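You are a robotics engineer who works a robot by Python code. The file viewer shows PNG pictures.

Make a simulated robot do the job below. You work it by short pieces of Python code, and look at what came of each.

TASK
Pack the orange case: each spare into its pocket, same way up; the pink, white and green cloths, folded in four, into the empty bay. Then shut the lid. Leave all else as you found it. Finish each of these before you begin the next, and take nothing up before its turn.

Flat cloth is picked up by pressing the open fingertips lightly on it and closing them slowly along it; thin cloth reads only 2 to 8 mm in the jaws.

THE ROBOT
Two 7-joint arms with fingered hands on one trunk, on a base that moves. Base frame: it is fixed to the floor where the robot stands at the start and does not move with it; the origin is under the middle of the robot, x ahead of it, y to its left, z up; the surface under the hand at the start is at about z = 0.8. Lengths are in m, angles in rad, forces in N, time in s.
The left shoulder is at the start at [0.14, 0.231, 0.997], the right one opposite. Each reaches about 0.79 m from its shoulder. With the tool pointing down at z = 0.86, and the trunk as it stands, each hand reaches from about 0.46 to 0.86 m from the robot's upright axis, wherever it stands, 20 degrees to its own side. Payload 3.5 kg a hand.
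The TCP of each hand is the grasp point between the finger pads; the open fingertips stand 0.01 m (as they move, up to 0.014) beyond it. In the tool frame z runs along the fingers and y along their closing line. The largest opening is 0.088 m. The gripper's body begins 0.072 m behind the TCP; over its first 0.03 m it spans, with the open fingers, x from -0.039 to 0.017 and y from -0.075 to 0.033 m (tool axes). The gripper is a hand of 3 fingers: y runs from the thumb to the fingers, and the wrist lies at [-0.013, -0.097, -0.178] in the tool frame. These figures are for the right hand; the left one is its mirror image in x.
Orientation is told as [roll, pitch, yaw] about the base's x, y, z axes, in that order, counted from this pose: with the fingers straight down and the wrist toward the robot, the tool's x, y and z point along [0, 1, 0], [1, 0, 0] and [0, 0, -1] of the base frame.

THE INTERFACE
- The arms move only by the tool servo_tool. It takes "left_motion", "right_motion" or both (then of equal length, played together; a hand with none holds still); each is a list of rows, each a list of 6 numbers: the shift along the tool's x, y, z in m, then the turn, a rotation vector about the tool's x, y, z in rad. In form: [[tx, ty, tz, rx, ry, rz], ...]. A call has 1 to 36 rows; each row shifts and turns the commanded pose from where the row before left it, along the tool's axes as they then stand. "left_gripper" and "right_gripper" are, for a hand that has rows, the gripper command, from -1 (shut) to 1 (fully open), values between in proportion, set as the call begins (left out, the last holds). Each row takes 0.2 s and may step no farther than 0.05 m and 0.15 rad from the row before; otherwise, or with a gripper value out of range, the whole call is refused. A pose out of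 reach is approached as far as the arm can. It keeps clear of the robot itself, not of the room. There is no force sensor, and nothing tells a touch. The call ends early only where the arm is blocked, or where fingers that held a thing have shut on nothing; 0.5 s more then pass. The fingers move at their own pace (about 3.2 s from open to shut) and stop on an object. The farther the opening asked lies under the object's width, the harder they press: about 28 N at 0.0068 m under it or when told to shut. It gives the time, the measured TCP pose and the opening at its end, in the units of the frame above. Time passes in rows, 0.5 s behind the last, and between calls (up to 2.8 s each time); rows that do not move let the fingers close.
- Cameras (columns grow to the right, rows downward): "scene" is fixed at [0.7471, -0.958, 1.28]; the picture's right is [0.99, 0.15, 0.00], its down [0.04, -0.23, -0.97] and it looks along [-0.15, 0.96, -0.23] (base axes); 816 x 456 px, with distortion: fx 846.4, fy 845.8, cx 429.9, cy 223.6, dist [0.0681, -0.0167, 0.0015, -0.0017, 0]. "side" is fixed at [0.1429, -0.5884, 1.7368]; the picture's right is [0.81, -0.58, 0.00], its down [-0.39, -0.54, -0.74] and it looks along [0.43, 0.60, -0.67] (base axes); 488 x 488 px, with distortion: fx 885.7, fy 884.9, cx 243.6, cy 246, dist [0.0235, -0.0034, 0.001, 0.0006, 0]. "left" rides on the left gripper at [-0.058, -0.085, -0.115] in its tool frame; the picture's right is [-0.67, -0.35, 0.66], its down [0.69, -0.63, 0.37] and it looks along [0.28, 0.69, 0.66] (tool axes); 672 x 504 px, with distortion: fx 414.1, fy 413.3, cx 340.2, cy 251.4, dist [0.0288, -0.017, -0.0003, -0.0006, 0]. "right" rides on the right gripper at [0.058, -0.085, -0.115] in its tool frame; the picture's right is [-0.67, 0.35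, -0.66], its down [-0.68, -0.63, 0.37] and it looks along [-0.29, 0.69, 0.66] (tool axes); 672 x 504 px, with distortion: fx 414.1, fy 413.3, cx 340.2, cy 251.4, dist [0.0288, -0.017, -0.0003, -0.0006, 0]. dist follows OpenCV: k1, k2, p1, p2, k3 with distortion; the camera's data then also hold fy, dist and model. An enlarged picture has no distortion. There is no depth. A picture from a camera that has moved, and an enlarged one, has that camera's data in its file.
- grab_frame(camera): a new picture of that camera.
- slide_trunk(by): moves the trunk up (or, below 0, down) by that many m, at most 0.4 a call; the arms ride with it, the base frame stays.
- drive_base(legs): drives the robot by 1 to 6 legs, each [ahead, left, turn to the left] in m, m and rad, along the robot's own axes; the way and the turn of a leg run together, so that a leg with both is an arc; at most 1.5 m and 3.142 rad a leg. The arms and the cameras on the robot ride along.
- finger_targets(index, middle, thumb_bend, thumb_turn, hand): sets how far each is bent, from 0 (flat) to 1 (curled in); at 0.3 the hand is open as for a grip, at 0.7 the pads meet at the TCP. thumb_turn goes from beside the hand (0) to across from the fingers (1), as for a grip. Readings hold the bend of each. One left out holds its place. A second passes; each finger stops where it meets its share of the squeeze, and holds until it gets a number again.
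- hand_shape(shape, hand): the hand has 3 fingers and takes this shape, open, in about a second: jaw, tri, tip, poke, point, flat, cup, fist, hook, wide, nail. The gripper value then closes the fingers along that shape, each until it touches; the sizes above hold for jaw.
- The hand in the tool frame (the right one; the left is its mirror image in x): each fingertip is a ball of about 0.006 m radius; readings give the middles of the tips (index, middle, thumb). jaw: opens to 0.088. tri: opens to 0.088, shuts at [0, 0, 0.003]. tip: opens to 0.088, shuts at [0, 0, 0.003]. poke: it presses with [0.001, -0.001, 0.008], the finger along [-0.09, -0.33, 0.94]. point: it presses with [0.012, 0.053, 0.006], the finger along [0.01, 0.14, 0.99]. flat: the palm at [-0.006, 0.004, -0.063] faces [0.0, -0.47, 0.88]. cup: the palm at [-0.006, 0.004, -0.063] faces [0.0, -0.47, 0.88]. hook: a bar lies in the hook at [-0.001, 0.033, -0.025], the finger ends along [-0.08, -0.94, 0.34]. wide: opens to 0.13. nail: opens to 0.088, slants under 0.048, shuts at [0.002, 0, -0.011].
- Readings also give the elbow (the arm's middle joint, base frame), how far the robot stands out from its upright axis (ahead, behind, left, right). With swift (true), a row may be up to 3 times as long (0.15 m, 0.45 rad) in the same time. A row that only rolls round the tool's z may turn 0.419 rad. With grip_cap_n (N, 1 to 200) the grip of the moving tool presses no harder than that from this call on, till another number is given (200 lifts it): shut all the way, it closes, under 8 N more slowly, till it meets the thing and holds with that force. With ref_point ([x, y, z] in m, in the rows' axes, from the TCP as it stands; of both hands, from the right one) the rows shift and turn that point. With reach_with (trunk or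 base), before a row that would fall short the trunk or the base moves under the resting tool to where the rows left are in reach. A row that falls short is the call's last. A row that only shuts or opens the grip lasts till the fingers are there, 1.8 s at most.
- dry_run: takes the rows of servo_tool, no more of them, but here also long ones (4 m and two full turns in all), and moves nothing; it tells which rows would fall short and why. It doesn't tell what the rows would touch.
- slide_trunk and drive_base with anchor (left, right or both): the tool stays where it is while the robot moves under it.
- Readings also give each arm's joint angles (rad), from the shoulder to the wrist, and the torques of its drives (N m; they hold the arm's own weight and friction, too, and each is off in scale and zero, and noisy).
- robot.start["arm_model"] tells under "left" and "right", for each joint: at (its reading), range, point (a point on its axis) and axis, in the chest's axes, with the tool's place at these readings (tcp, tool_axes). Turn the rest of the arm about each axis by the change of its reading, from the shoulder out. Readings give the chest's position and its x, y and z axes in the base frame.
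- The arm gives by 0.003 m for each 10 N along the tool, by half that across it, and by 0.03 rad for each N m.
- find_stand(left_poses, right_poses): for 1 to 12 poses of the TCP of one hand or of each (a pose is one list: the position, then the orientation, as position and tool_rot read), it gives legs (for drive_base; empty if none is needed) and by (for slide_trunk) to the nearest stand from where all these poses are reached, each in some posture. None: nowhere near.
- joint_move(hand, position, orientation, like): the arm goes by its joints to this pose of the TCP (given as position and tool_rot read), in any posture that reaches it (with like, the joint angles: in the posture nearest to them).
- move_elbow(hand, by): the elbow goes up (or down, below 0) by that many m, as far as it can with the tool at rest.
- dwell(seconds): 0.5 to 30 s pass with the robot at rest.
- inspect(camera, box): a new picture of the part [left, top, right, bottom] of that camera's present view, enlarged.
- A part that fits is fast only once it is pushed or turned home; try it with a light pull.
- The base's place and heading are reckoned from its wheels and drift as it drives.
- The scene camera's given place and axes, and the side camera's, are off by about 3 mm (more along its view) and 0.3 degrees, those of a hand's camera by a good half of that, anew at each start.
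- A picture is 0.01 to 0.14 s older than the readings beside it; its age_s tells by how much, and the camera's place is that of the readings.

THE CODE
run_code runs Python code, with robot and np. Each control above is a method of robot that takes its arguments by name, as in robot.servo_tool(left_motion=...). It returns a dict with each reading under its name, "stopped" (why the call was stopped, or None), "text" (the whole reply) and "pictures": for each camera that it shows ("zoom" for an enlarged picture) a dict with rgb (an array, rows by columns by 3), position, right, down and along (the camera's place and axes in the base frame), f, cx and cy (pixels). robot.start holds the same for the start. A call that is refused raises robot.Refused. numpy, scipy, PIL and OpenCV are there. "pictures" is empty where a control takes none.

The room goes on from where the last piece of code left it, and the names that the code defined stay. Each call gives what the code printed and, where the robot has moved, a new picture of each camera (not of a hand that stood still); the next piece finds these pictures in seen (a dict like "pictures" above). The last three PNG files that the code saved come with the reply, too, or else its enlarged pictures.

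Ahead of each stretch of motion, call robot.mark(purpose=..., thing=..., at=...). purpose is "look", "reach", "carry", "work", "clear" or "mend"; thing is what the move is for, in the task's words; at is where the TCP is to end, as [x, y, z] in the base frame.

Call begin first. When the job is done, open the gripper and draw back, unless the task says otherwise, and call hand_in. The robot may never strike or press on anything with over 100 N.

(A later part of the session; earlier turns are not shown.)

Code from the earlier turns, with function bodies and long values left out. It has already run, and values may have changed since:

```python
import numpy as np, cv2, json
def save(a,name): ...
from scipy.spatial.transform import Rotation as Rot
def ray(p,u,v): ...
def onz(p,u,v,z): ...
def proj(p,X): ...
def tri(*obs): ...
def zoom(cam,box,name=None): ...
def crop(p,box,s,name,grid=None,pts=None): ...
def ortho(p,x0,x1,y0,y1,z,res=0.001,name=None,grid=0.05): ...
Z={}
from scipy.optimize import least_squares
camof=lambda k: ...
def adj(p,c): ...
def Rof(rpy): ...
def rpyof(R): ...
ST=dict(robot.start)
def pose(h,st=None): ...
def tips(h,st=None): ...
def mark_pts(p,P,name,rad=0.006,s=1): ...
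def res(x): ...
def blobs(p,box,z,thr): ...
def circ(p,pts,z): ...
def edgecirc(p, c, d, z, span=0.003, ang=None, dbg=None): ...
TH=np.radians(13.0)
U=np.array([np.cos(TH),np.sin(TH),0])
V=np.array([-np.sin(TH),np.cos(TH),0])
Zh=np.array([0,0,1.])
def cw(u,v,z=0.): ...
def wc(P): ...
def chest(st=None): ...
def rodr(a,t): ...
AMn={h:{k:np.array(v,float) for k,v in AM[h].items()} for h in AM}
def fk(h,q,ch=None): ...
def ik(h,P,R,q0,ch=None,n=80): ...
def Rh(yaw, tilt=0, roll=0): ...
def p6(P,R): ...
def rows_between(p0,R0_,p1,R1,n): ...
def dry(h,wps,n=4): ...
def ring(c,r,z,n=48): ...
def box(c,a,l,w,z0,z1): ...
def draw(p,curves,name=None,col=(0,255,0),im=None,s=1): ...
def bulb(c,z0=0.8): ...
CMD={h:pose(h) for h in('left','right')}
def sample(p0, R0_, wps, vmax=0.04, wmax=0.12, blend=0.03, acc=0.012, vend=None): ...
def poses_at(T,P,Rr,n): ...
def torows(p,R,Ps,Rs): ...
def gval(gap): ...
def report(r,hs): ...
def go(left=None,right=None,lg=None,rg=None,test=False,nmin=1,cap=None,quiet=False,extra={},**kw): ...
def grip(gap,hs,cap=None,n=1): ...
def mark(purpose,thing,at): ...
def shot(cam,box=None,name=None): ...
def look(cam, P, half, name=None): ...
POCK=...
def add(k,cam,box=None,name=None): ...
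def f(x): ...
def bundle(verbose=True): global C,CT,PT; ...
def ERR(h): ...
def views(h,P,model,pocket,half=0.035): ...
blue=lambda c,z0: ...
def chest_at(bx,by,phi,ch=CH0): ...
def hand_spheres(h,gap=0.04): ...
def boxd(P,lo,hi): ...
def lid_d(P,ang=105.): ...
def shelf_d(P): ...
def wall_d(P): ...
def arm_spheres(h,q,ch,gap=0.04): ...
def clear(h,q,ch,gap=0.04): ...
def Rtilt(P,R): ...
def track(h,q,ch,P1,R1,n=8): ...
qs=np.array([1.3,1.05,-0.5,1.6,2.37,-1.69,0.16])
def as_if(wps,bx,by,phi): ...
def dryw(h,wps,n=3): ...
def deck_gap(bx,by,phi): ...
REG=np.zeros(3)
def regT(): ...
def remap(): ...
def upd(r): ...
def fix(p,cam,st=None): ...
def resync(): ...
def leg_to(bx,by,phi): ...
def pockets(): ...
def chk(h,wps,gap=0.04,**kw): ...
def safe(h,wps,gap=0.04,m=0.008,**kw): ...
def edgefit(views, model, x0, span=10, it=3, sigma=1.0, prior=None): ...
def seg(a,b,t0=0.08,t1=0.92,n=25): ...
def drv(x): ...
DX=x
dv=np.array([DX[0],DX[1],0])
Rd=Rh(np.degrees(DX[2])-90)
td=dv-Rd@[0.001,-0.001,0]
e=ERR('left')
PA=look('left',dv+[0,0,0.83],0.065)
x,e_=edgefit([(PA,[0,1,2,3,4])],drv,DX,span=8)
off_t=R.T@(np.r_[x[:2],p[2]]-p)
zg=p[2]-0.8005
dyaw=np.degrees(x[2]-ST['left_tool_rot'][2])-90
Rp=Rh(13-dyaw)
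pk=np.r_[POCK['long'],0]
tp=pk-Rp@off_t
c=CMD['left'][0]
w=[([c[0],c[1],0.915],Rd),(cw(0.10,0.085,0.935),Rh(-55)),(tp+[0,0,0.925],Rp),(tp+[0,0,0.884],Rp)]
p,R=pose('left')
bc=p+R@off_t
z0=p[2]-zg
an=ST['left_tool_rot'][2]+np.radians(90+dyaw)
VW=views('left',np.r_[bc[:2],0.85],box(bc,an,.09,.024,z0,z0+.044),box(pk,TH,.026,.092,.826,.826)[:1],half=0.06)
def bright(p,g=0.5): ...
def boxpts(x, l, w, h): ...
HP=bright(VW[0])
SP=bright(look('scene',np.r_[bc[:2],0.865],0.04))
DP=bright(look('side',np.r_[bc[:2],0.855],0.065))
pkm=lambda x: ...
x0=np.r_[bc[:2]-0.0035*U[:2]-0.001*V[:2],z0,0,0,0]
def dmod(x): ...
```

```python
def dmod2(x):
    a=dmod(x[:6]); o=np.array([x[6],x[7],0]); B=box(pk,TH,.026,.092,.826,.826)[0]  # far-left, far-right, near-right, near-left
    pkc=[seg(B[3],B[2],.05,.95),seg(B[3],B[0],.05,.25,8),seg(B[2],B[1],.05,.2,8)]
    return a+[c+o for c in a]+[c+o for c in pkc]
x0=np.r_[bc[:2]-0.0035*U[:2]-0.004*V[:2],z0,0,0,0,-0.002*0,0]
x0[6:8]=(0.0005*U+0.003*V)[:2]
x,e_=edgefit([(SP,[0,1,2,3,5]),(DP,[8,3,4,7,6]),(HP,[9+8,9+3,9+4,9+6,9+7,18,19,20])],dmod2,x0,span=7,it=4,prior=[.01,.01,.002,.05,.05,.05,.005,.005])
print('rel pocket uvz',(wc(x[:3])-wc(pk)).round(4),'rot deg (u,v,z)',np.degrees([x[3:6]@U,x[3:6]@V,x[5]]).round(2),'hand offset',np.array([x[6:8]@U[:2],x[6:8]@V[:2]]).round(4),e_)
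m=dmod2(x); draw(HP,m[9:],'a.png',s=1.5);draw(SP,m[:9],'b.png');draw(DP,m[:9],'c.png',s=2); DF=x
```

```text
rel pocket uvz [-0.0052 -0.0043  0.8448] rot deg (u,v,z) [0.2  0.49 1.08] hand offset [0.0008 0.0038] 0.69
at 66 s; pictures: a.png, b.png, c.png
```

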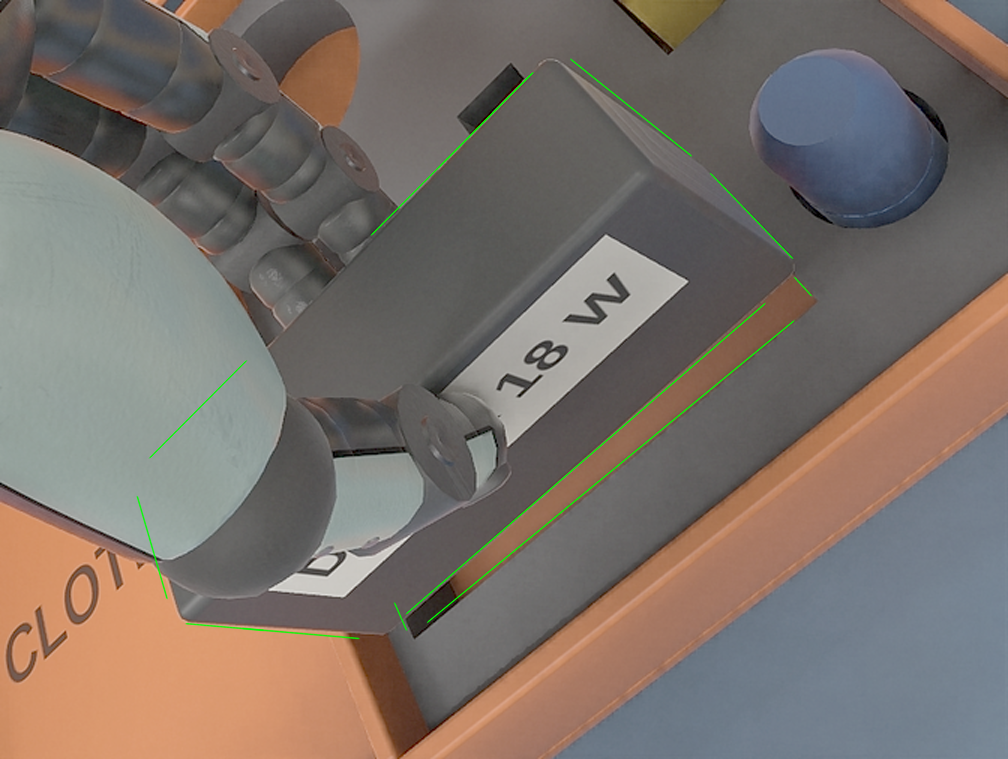

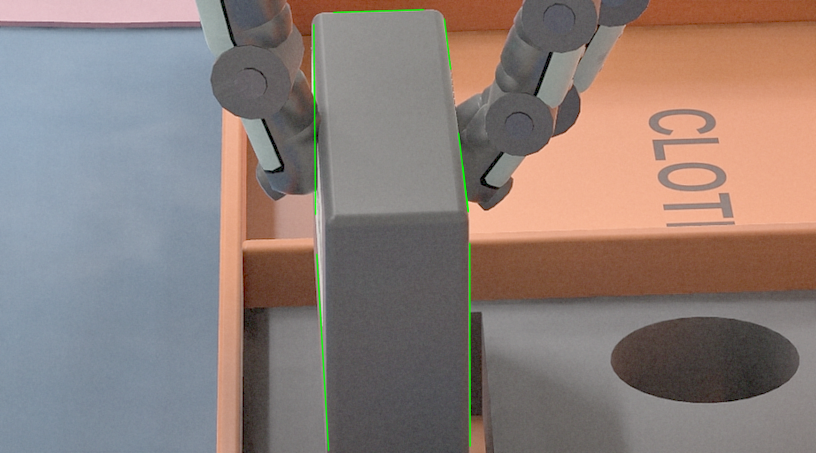

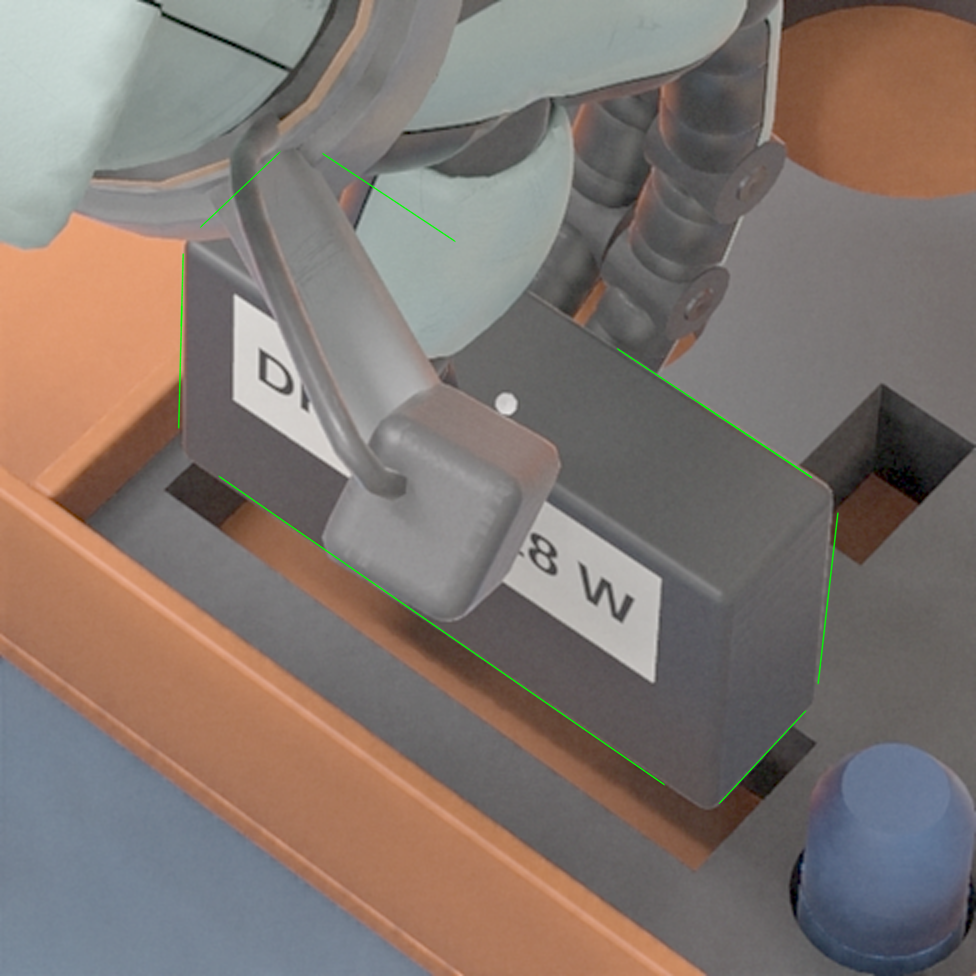

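```python
def rereg(d):
    REG[:2]+=d[:2]; remap()
    for h in CMD: CMD[h]=(CMD[h][0]+np.r_[d[:2],0],CMD[h][1])
rereg(-0.0008*U-0.0035*V)
c=CMD['left'][0].copy()+0.0049*U+0.0042*V; Rp=Rot.from_euler('z',np.radians(-1.2)).as_matrix()@CMD['left'][1]
p0=pose('left')[0]
go(left=[([c[0],c[1],0.8685],Rp)],vmax=0.007,acc=0.004)
d=pose('left')[0]-p0
bc=DF[:3]+d
HP=bright(look('left',np.r_[bc[:2],0.84],0.06)); SP=bright(look('scene',np.r_[bc[:2],0.855],0.04)); DP=bright(look('side',np.r_[bc[:2],0.845],0.065))
x0=np.r_[bc,DF[3:5],DF[5]-np.radians(1.2),0,0]
x,e_=edgefit([(SP,[0,1,2,3,5]),(DP,[8,3,4,7,6])],dmod2,x0,span=5,it=3,prior=[.01,.01,.002,.05,.05,.05,.005,.005])
print('rel pocket uvz',(wc(x[:3])-wc(pk)).round(4),'rot deg (u,v,z)',np.degrees([x[3:6]@U,x[3:6]@V,x[5]]).round(2),e_)
save(cv2.resize(HP['rgb'],None,fx=1.5,fy=1.5),'a.png');save(SP['rgb'],'b.png');save(cv2.resize(DP['rgb'],None,fx=2,fy=2),'c.png')
```

```text
left [ 0.5712 -0.0923  0.8684] rpy [-0.   0.1 11. ] err mm [-0.6 -0.7 -0.1] gap 0.0155 q [ 2.25  0.79 -1.57  1.93  2.08 -2.09  2.88]
rel pocket uvz [-0.0e+00 -3.0e-04  8.3e-01] rot deg (u,v,z) [-0.44  1.15  0.27] 0.53
at 67 s; pictures: scene, left, side, a.png, b.png, c.png
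```

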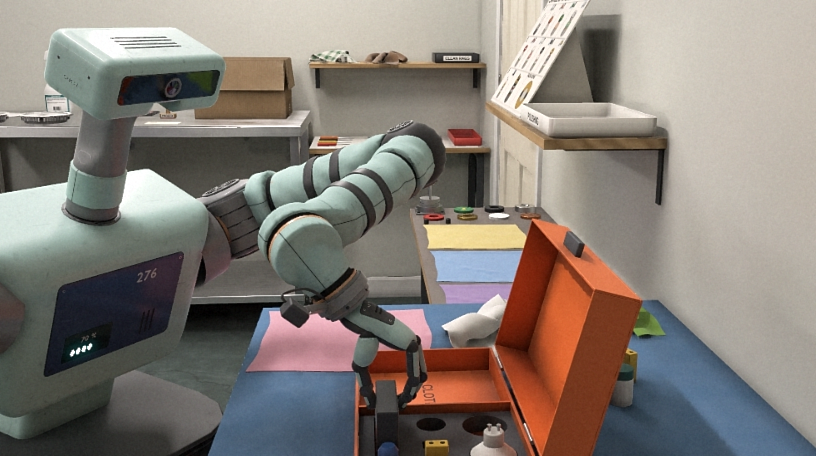

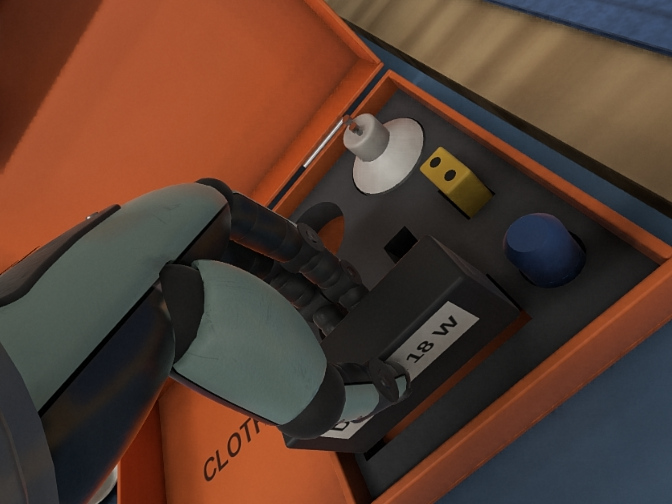

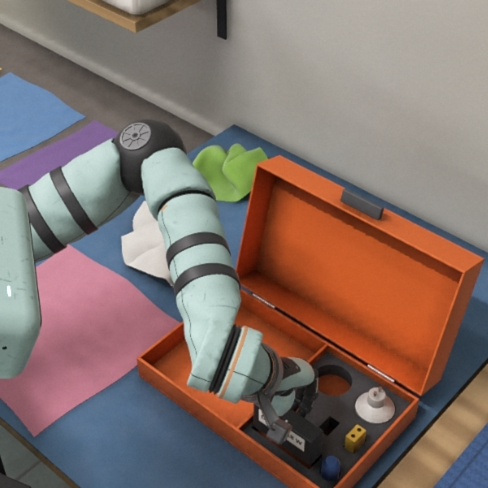

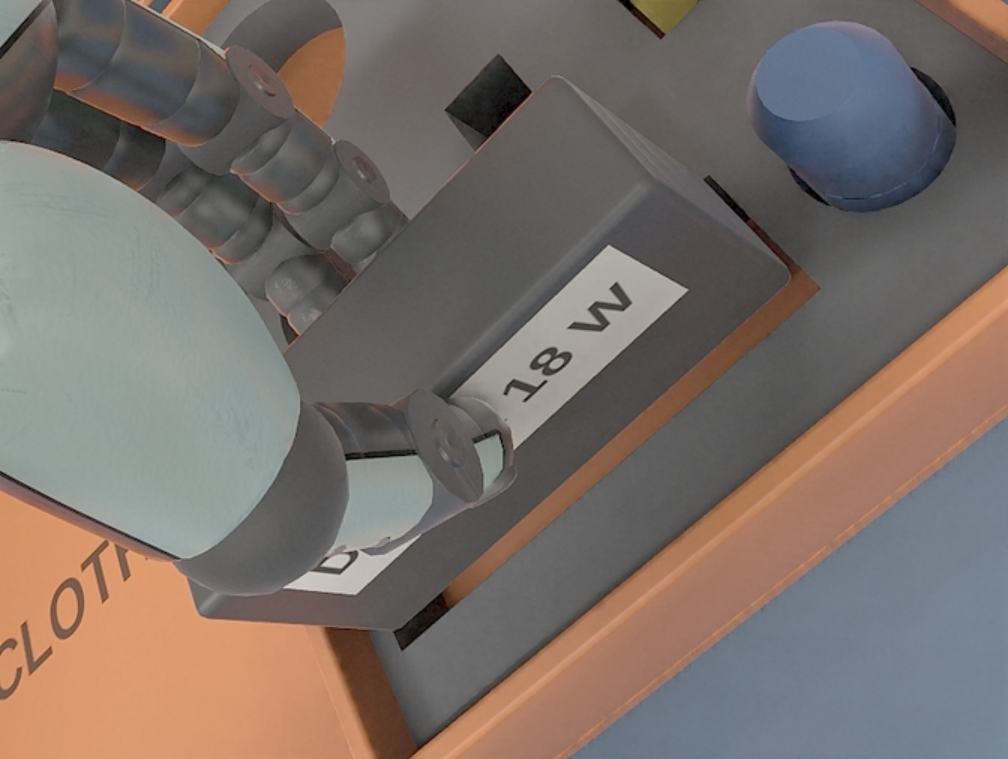

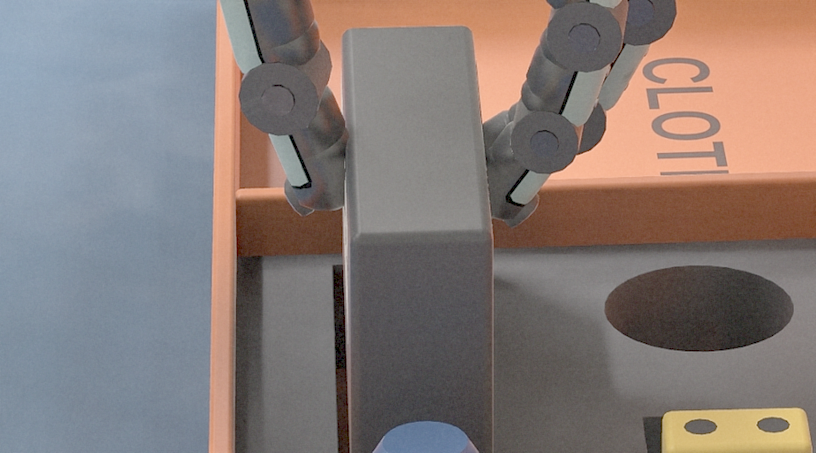

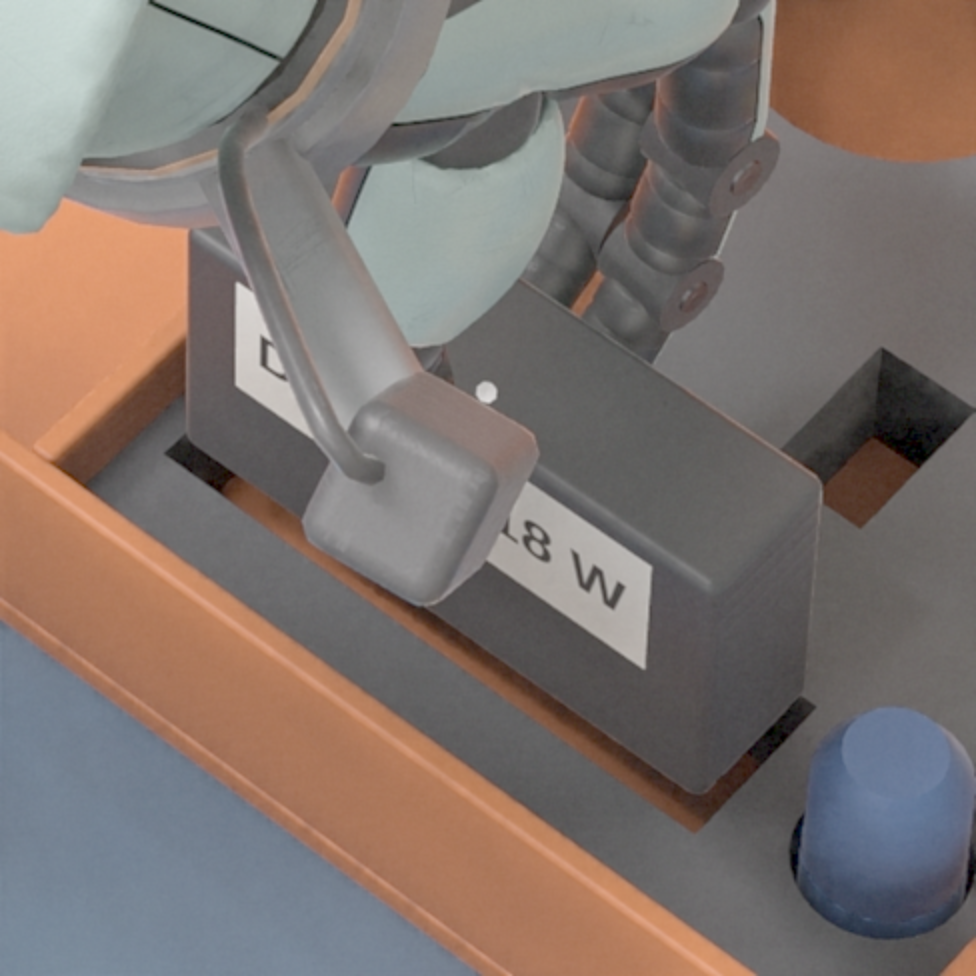

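```python
c=CMD['left'][0].copy()-0.0004*U+0.0002*V; Rp=Rot.from_euler('z',np.radians(-0.3)).as_matrix()@Rp
go(left=[([c[0],c[1],0.867],Rp),([c[0],c[1],0.8495],Rp)],vmax=0.006,acc=0.004,blend=0.0005)
HP=bright(look('left',np.r_[bc[:2],0.835],0.06)); DP=bright(look('side',np.r_[bc[:2],0.835],0.065))
save(HP['rgb'],'a.png');save(DP['rgb'],'c.png')
```

```text
left [ 0.5704 -0.0922  0.8488] rpy [ 0.1  0.1 10.5] err mm [-1.  -0.7 -0.7] gap 0.0155 q [ 2.21  0.78 -1.59  1.94  2.02 -2.07  2.89]
at 68 s; pictures: scene, left, side, a.png, c.png
```

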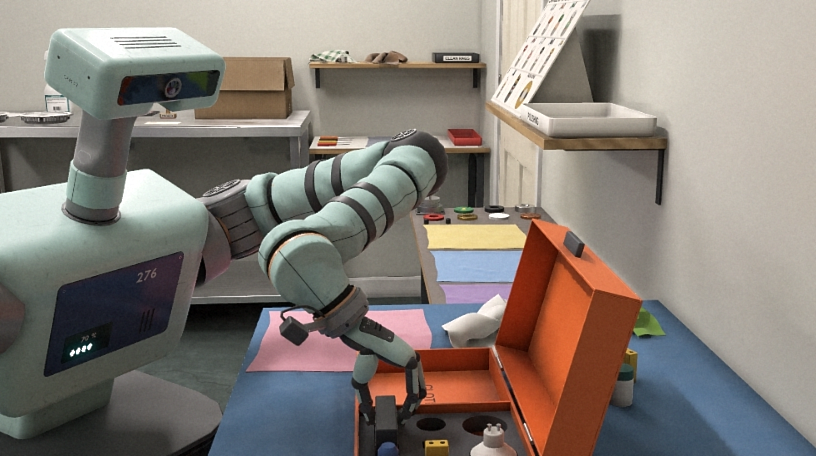

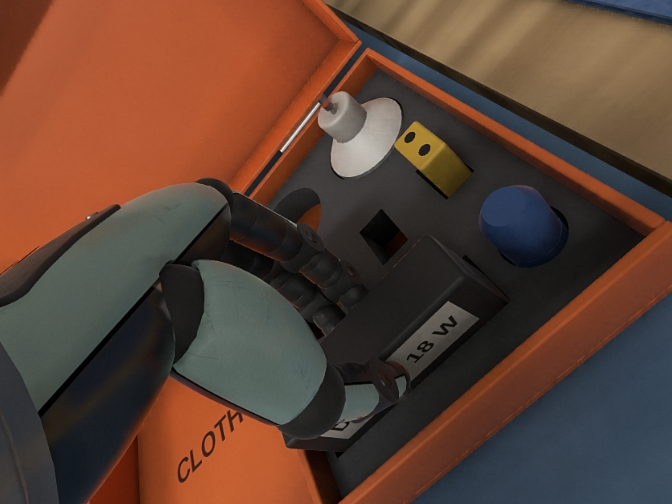

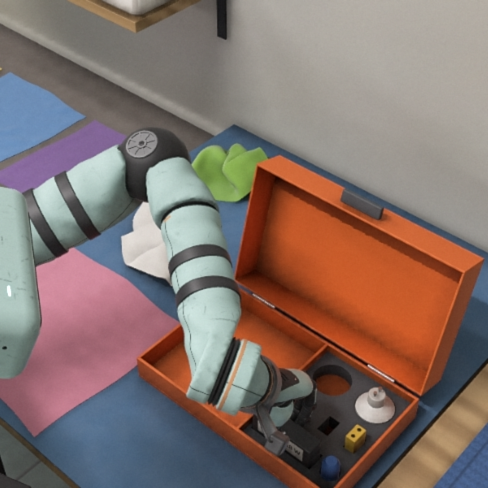

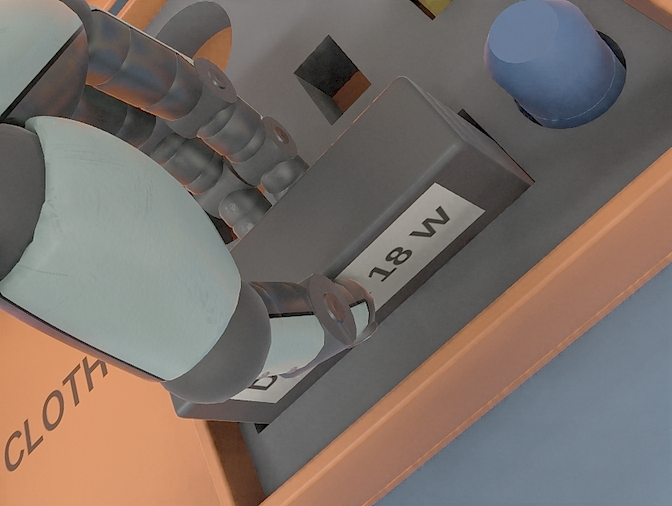

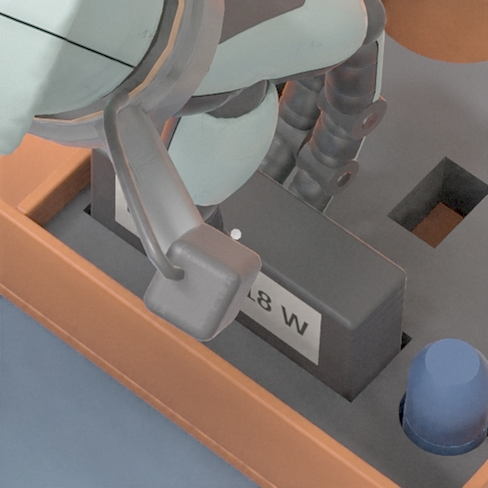

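```python
def ik(h,P,R,q0,ch=None,n=80):
    q=np.array(q0,float); lo,hi=AMn[h]['range'].T; mid=(lo+hi)/2; hw=(hi-lo)/2
    for it in range(n):
        p,Rc,pts,axs=fk(h,q,ch); e=np.r_[P-p,0.2*Rot.from_matrix(R@Rc.T).as_rotvec()]
        if np.linalg.norm(e)<2e-4 and it>3: break
        J=np.vstack([np.cross(axs,p-pts).T,0.2*axs.T]); free=np.ones(7)
        for k in range(3):
            Jf=J*free; dq=Jf.T@np.linalg.solve(Jf@Jf.T+1e-4*np.eye(6),e)
            bad=((q<=lo+0.021)&(dq<0))|((q>=hi-0.021)&(dq>0))
            if not bad.any(): break
            free[bad]=0
        if it<3:
            nv=np.linalg.svd(J)[2][-1]; g=-((q-mid)/hw)**5; dq=dq+nv*np.clip(nv@g*0.3,-0.06,0.06)
        q=np.clip(q+dq*min(1,0.25/max(1e-9,abs(dq).max())),lo+0.02,hi-0.02)
    return q,np.linalg.norm(e)
c=CMD['left'][0].copy()
mark('clear','spare driver',[c[0],c[1],0.90])
grip(0.032,'left')
go(left=[([c[0],c[1],0.875],Rp)],vend=0.012,quiet=True)
b2=np.array([0.7757,0.1968,0]); Rb=Rh(-55); tb=b2-Rb@[0.002,-0.001,0]
w=[([c[0],c[1],0.92],Rp),(cw(0.10,0.085,0.94),Rh(-50)),(cw(0.305,0.075,0.905),Rb),(tb+[0,0,0.874],Rb)]
safe('left',w,blend=0.05)
mark('reach','spare bulb',tb+[0,0,0.844])
go(left=w,lg=0.038,blend=0.05)
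PA=look('left',b2+[0,0,0.83],0.05); draw(PA,bulb(b2,0.8007),'a.png')
PF=shot('left')
p=look('side',np.r_[POCK['long'],0.83],0.08); draw(p,box(POCK['long'],TH,.024,.09,.8055,.8495)[1:2],'c.png')
```

```text
left [ 0.5705 -0.0921  0.8492] rpy [ 0.1  0.1 10.5] err mm [-0.9 -0.6 -0.3] gap 0.0313 q [ 2.21  0.78 -1.59  1.94  2.02 -2.07  2.89]
  tips [[-0.005, 0.0224, 0.004], [0.0088, 0.0207, 0.0042], [0.0004, -0.0232, 0.0035]]
left lid (np.float64(0.009), 'sphere', 12, 'row', 18) shelf 0.099 lowest arm 0.932 ikerr 0.000 [ 1.72  1.68 -1.33  1.53  2.34 -1.1  -0.1 ]
20 rows: every row is in reach
left [0.7743 0.1946 0.873 ] rpy [ -0.1   0.2 -54.9] err mm [-0.3 -0.2 -1. ] gap 0.0366 q [ 1.85  1.69 -1.48  1.54  2.35 -1.06 -0.11]
at 74 s; pictures: scene, left, side, a.png, c.png
```

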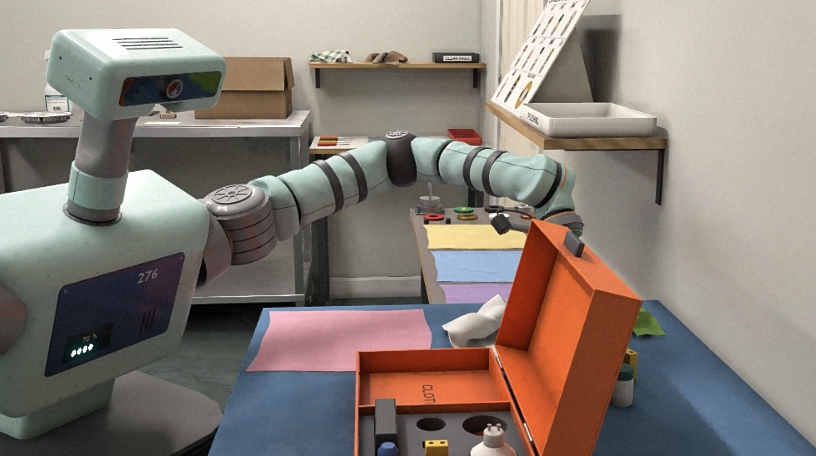

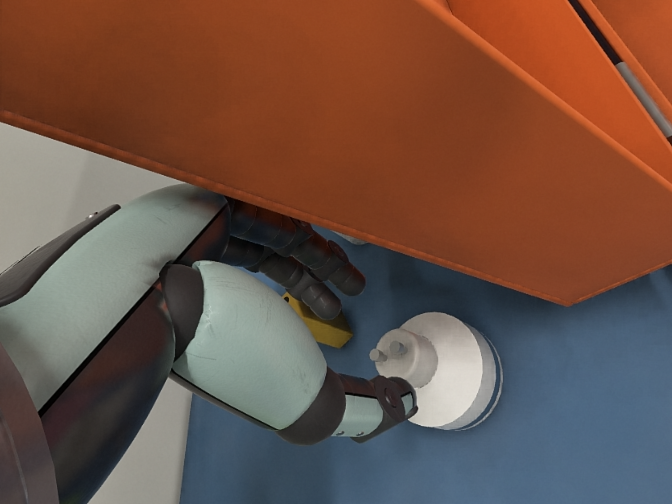

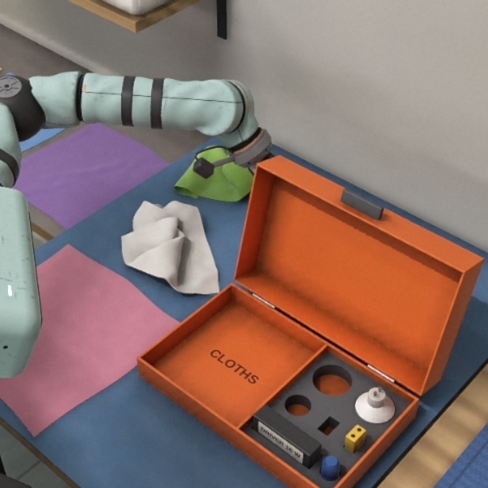

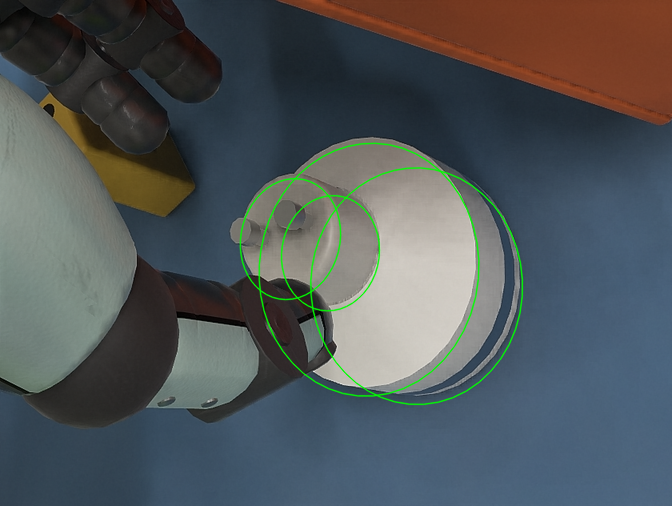

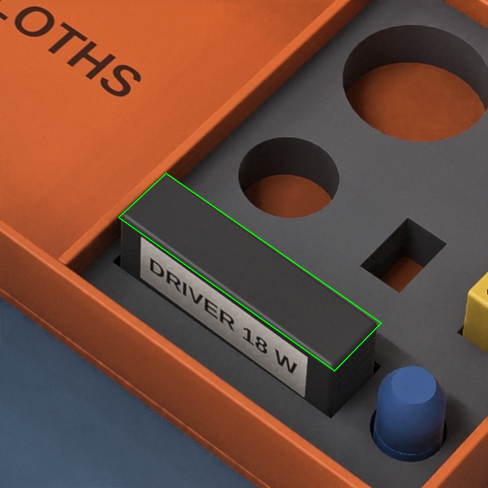

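```python
def arcs(c,r,z,p,a0,a1,n=30):
    # arc of a ring, angles counted from the direction toward the camera
    b=np.arctan2(*(p['position'][:2]-c[:2])[::-1]); t=b+np.radians(np.linspace(a0,a1,n)); return np.c_[c[0]+r*np.cos(t),c[1]+r*np.sin(t),np.full(n,z)]
def bm(p,z0): return lambda x:[arcs(x,.025,z0+.0215,p,-175,-70),arcs(x,.025,z0+.0215,p,-60,60),arcs(x,.025,z0+.0215,p,70,130),arcs(x,.011,z0+.033,p,-60,60)]
x,e_=edgefit([(PA,[0,1,2,3])],bm(PA,0.8007),b2[:2]+[0,-0.001],span=8); print(x,e_)
b2=np.r_[x,0]; tb=b2-Rb@[0.002,-0.001,0]; e=ERR('left')
go(left=[(tb+[0,0,0.8445]-e,Rb)],vmax=0.012)
grip(0,'left',cap=12)
PA=look('left',b2+[0,0,0.83],0.05); x,e_=edgefit([(PA,[0,1,2,3])],bm(PA,0.8007),b2[:2],span=10); print(x,e_); draw(PA,bulb(x,0.8007),'a.png')
p,R=pose('left'); off_t=R.T@(np.r_[x[:2],p[2]]-p); zg=p[2]-0.8007; print(off_t,zg)
Rp=Rh(-45); pk=np.r_[POCK['bigL'],0]; tp=pk-Rp@off_t; c=CMD['left'][0]
w=[([c[0],c[1],0.862],Rb),(cw(0.305,0.085,0.915),Rb),(cw(0.11,0.085,0.945),Rb),(cw(0.115,-0.10,0.925),Rp),(tp+[0,0,0.92],Rp),(tp+[0,0,0.878],Rp)]
safe('left',w,gap=0.02,blend=0.05)
```

```text
[0.77590217 0.19563544] 0.75
left [0.7755 0.193  0.8447] rpy [ -0.1   0.2 -54.9] err mm [ 0.3 -0.9 -0.8] gap 0.0366 q [ 1.79  1.67 -1.49  1.55  2.32 -0.97 -0.15]
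left [0.7755 0.193  0.8447] rpy [ -0.1   0.2 -54.9] err mm [ 0.3 -0.9 -0.8] gap 0.0121 q [ 1.79  1.67 -1.49  1.55  2.32 -0.97 -0.15]
  tips [[-0.0054, 0.0094, 0.0035], [0.0089, 0.0097, 0.0031], [0.0003, -0.0175, 0.0033]]
[0.7763653  0.19629901] 1.0
[ 2.59330157e-03 -2.19757179e-03  1.40613828e-06] 0.04400000000000004
left lid (np.float64(0.013), 'sphere', 12, 'row', 0) shelf 0.092 lowest arm 0.917 ikerr 0.000 [ 1.79  1.16 -1.12  1.84  1.68 -1.41  1.18]
19 rows: every row is in reach
at 78 s; pictures: scene, left, side, a.png
```

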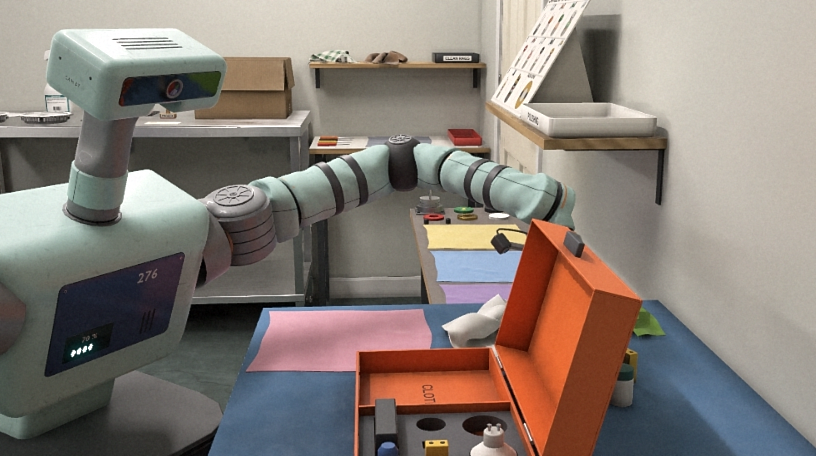

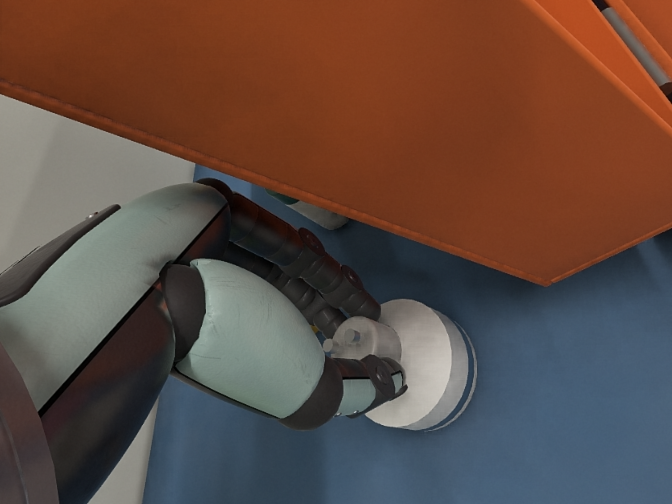

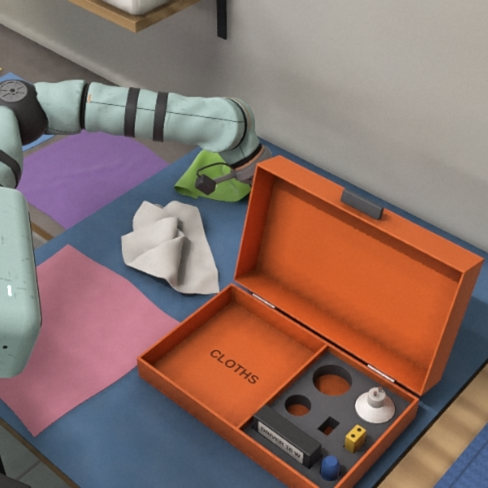

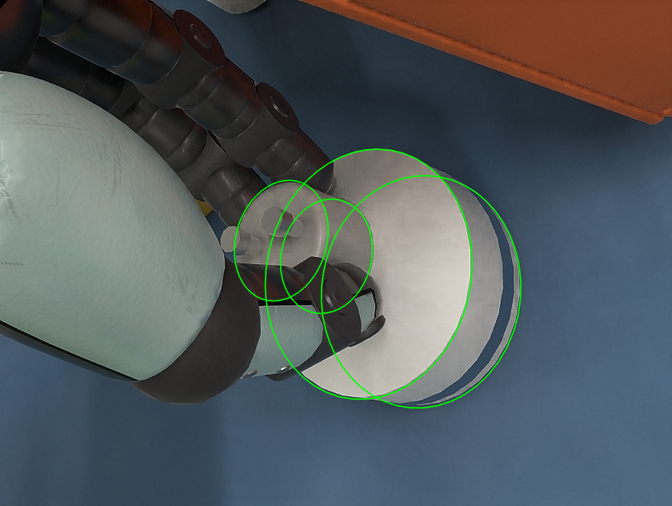

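```python
mark('carry','spare bulb',tp+[0,0,0.85])
go(left=w,blend=0.05)
p,R=pose('left'); bc=p+R@off_t; z0=p[2]-zg; print(wc(bc)-wc(pk),z0)
VW=views('left',np.r_[bc[:2],0.845],bulb(bc,z0),[ring(pk,.0261,.826)],half=0.045)
```

```text
left [ 0.6743 -0.0552  0.878 ] rpy [ -0.2   0.1 -45.1] err mm [-0.  -0.6 -0. ] gap 0.0115 q [ 1.88  1.18 -1.25  1.84  1.69 -1.33  1.16]
[-1.42418248e-04 -5.86033801e-04  8.77995209e-01] 0.834
at 83 s; pictures: scene, left, side, a.png, b.png, c.png
```

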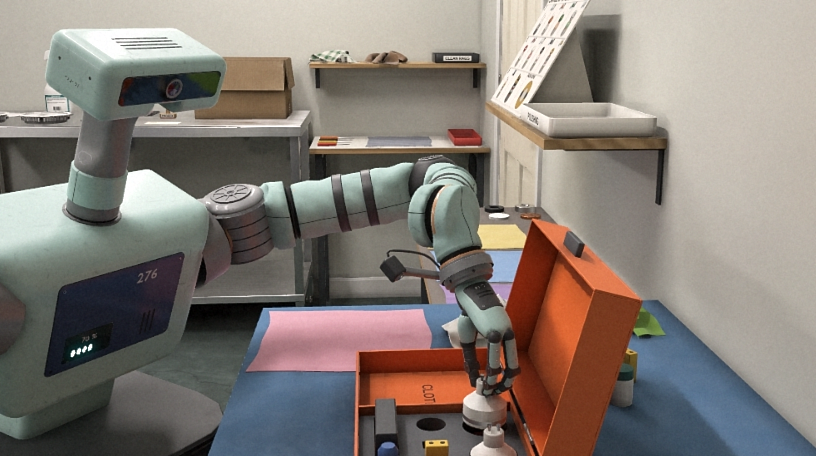

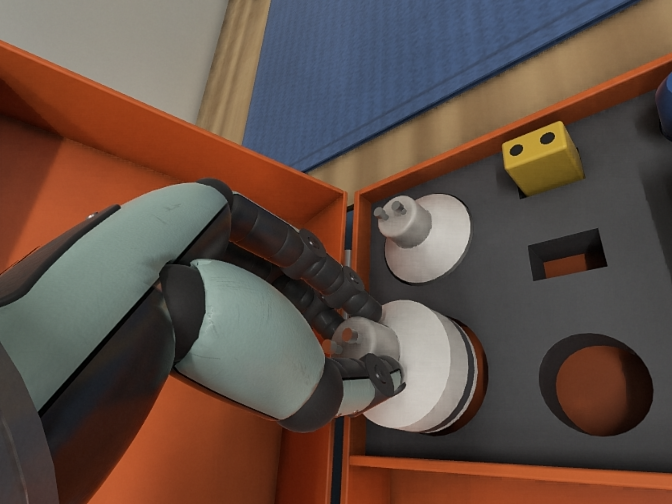

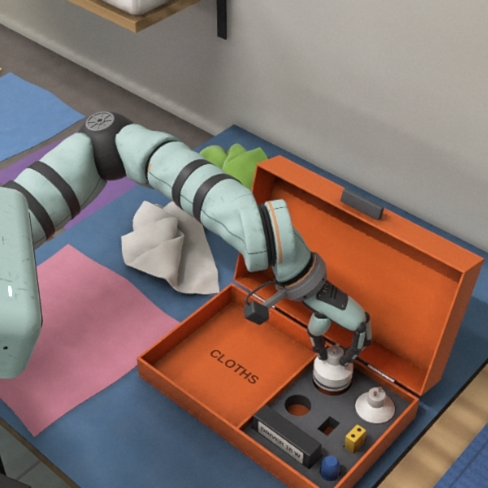

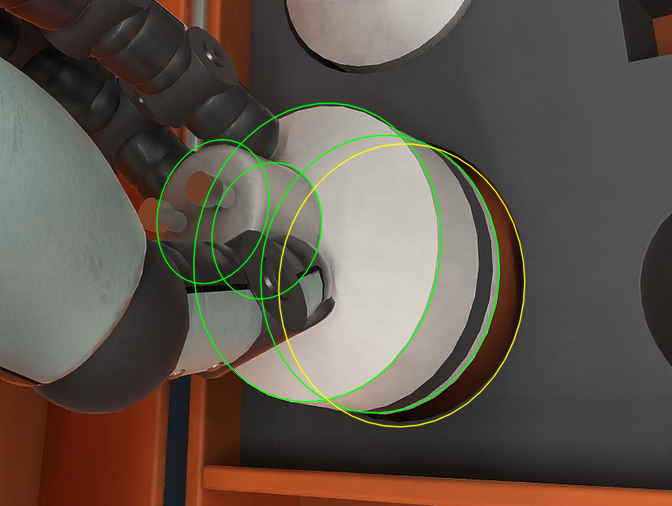

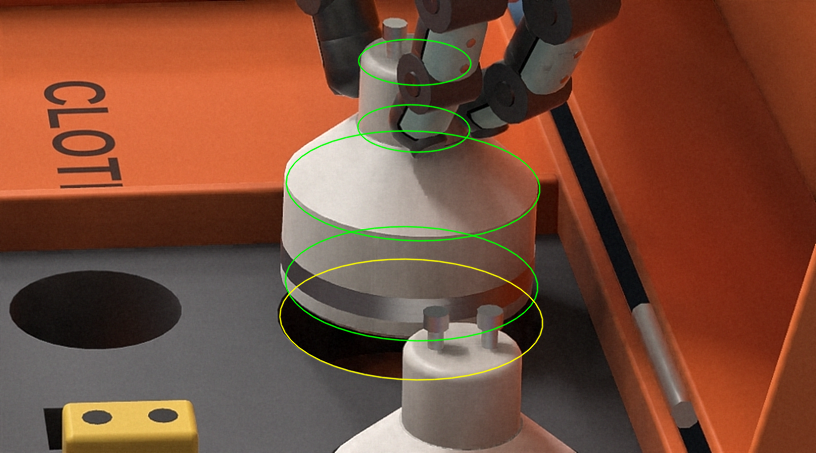

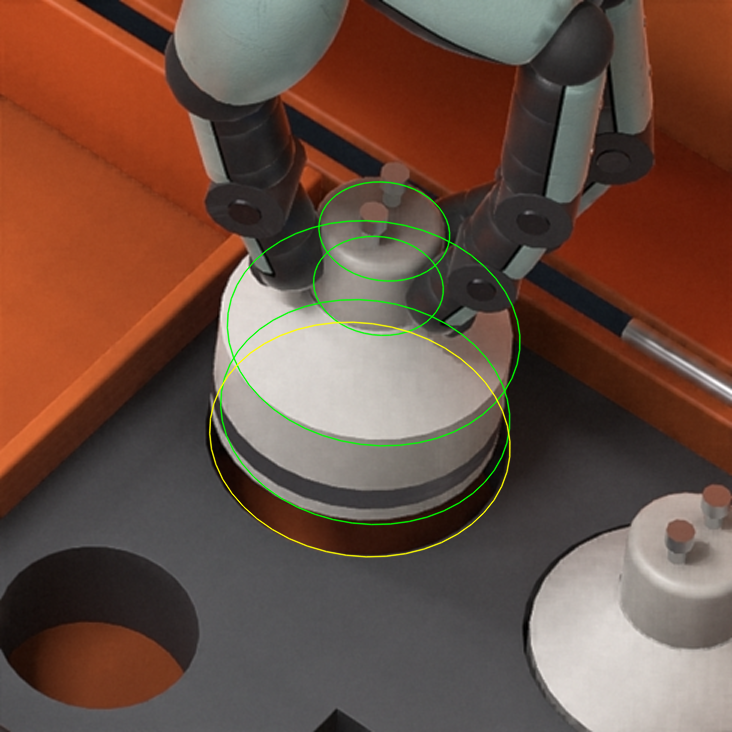

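```python
c=CMD['left'][0].copy()+0.0006*U-0.0003*V
go(left=[([c[0],c[1],0.874],Rp),([c[0],c[1],0.850],Rp)],vmax=0.007,acc=0.004,blend=0.001)
p,R=pose('left'); bc=p+R@off_t; z0=p[2]-zg
p=look('side',np.r_[bc[:2],0.835],0.06); draw(p,bulb(bc,z0)[1:],'a.png',s=1.5)
```

```text
left [ 0.6747 -0.0547  0.8496] rpy [ -0.2   0.1 -45.1] err mm [-0.3  0.1 -0.4] gap 0.0118 q [ 1.82  1.18 -1.26  1.86  1.61 -1.28  1.18]
at 84 s; pictures: scene, left, side, a.png
```

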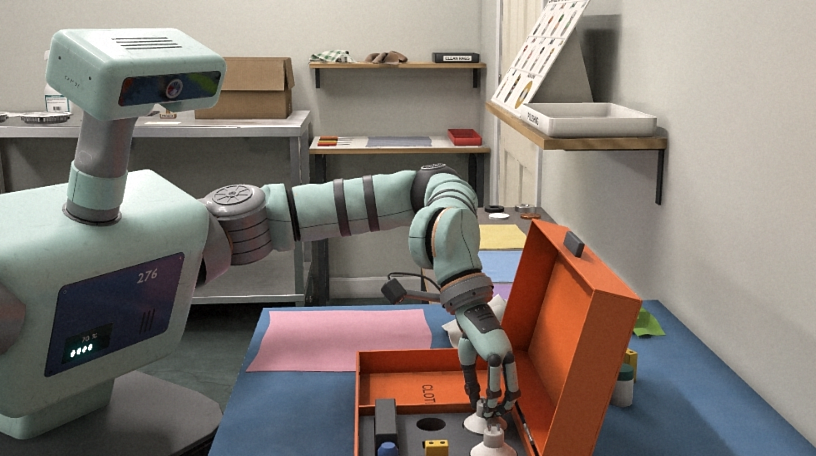

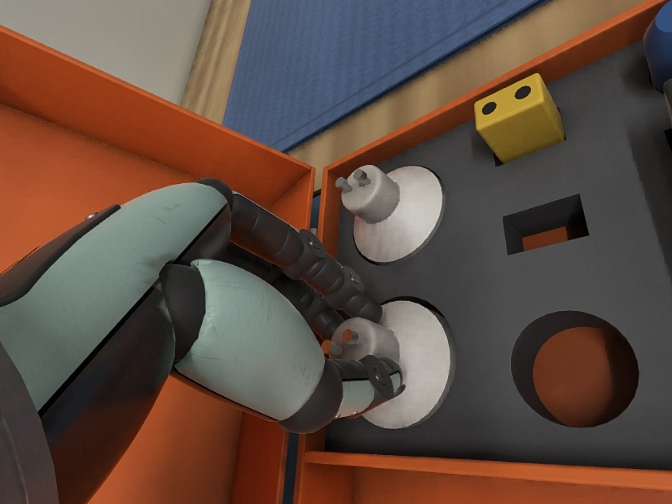

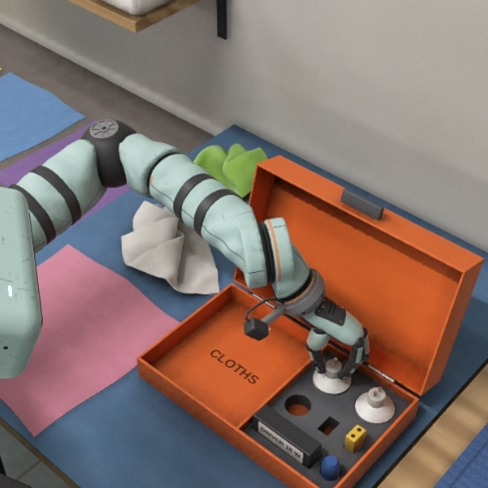

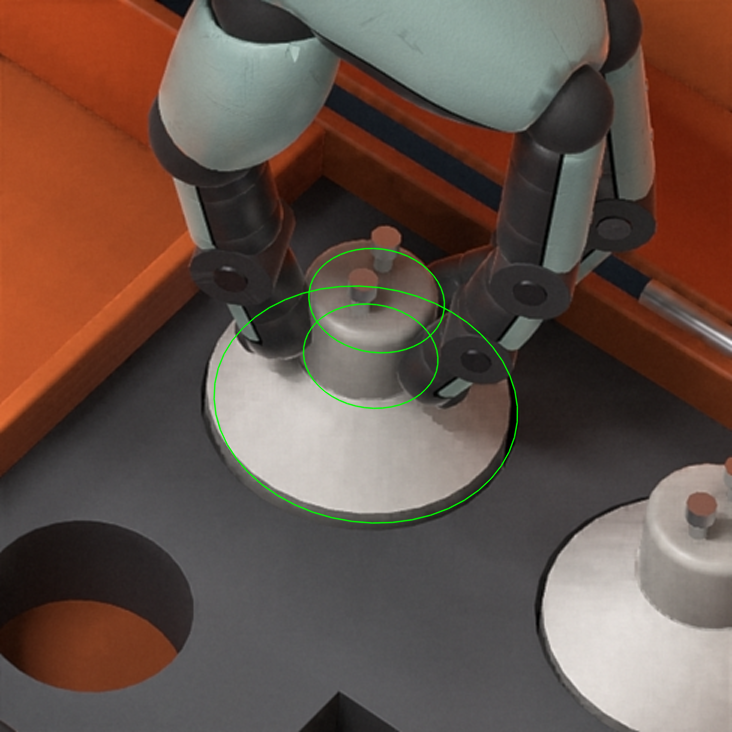

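```python
c=CMD['left'][0].copy()
mark('clear','spare bulb',[c[0],c[1],0.90])
grip(0.028,'left')
SB=fix(Z['sc_back'],'scene')
def f(x):
    B=box(x[:2],x[2],.0228,.0128,.8007,.8445); lo,hi=B[0],B[1]; e=np.array([np.cos(x[2]),np.sin(x[2]),0]); c=np.r_[x[:2],.8445]
    r=np.r_[(proj(SB,c-0.006*e)[0]-[427,98])/2,(proj(SB,hi[2])[0]-[462,102])/2,(proj(SB,hi[3])[0]-[421,112])/2,(proj(SB,hi[1])[0]-[406,74])/3]
    r=np.r_[r,(proj(PF,c+0.006*e)[0]-[286,297]),proj(PF,lo[0])[0]-[352,335],proj(PF,lo[1])[0]-[339,349]]
    return r
s=least_squares(f,[0.853,0.165,np.radians(120)],loss='soft_l1'); print(s.x[:2],np.degrees(s.x[2]),s.fun.round(1)); Y2=s.x
ym=box(Y2[:2],Y2[2],.024,.014,.8007,.8445); draw(SB,ym,'a.png'); im=draw(PF,ym,s=3); save(im[750:1150,750:1200],'b.png')
y2=np.r_[Y2[:2],0]; ya=np.degrees(Y2[2])-180
for t in(0,-6,-12):
    for z in(0.84,0.872):
        q,e=track('left',qs,chest(),y2+[0,0,z],Rh(ya,t)); print(t,z,round(e,4),clear('left',q,chest()),q.round(2))
```

```text
left [ 0.6746 -0.0547  0.8498] rpy [ -0.2   0.1 -45.1] err mm [-0.4  0.1 -0.2] gap 0.0276 q [ 1.82  1.18 -1.26  1.86  1.61 -1.28  1.18]
  tips [[-0.0046, 0.0209, 0.0025], [0.0092, 0.0209, 0.0033], [0.0005, -0.0217, 0.0034]]
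[0.85200372 0.16419786] 122.72995027832356 [ 0.2 -0.1  0.5 -0.3 -0.8 -1.2 -0.4 -1.5  3.2 15.5 -0.6 -2.5 -2.2 -4. ]
0 0.84 0.0 (np.float64(-0.001), 18, np.float64(0.188)) [ 1.3   1.1  -0.31  1.02  1.91 -1.66 -0.06]
0 0.872 0.0 (np.float64(-0.002), 18, np.float64(0.181)) [ 1.38  1.12 -0.33  1.    1.95 -1.73 -0.02]
-6 0.84 0.0 (np.float64(0.01), 18, np.float64(0.17)) [ 1.2   1.1  -0.2   1.1   1.9  -1.58 -0.11]
-6 0.872 0.0 (np.float64(0.01), 18, np.float64(0.169)) [ 1.28  1.12 -0.23  1.08  1.93 -1.64 -0.06]
-12 0.84 0.0 (np.float64(0.02), 18, np.float64(0.154)) [ 1.11  1.08 -0.1   1.15  1.89 -1.5  -0.16]
-12 0.872 0.0 (np.float64(0.02), 18, np.float64(0.15)) [ 1.18  1.11 -0.12  1.14  1.92 -1.55 -0.11]
at 86 s; pictures: scene, left, side, a.png, b.png
```

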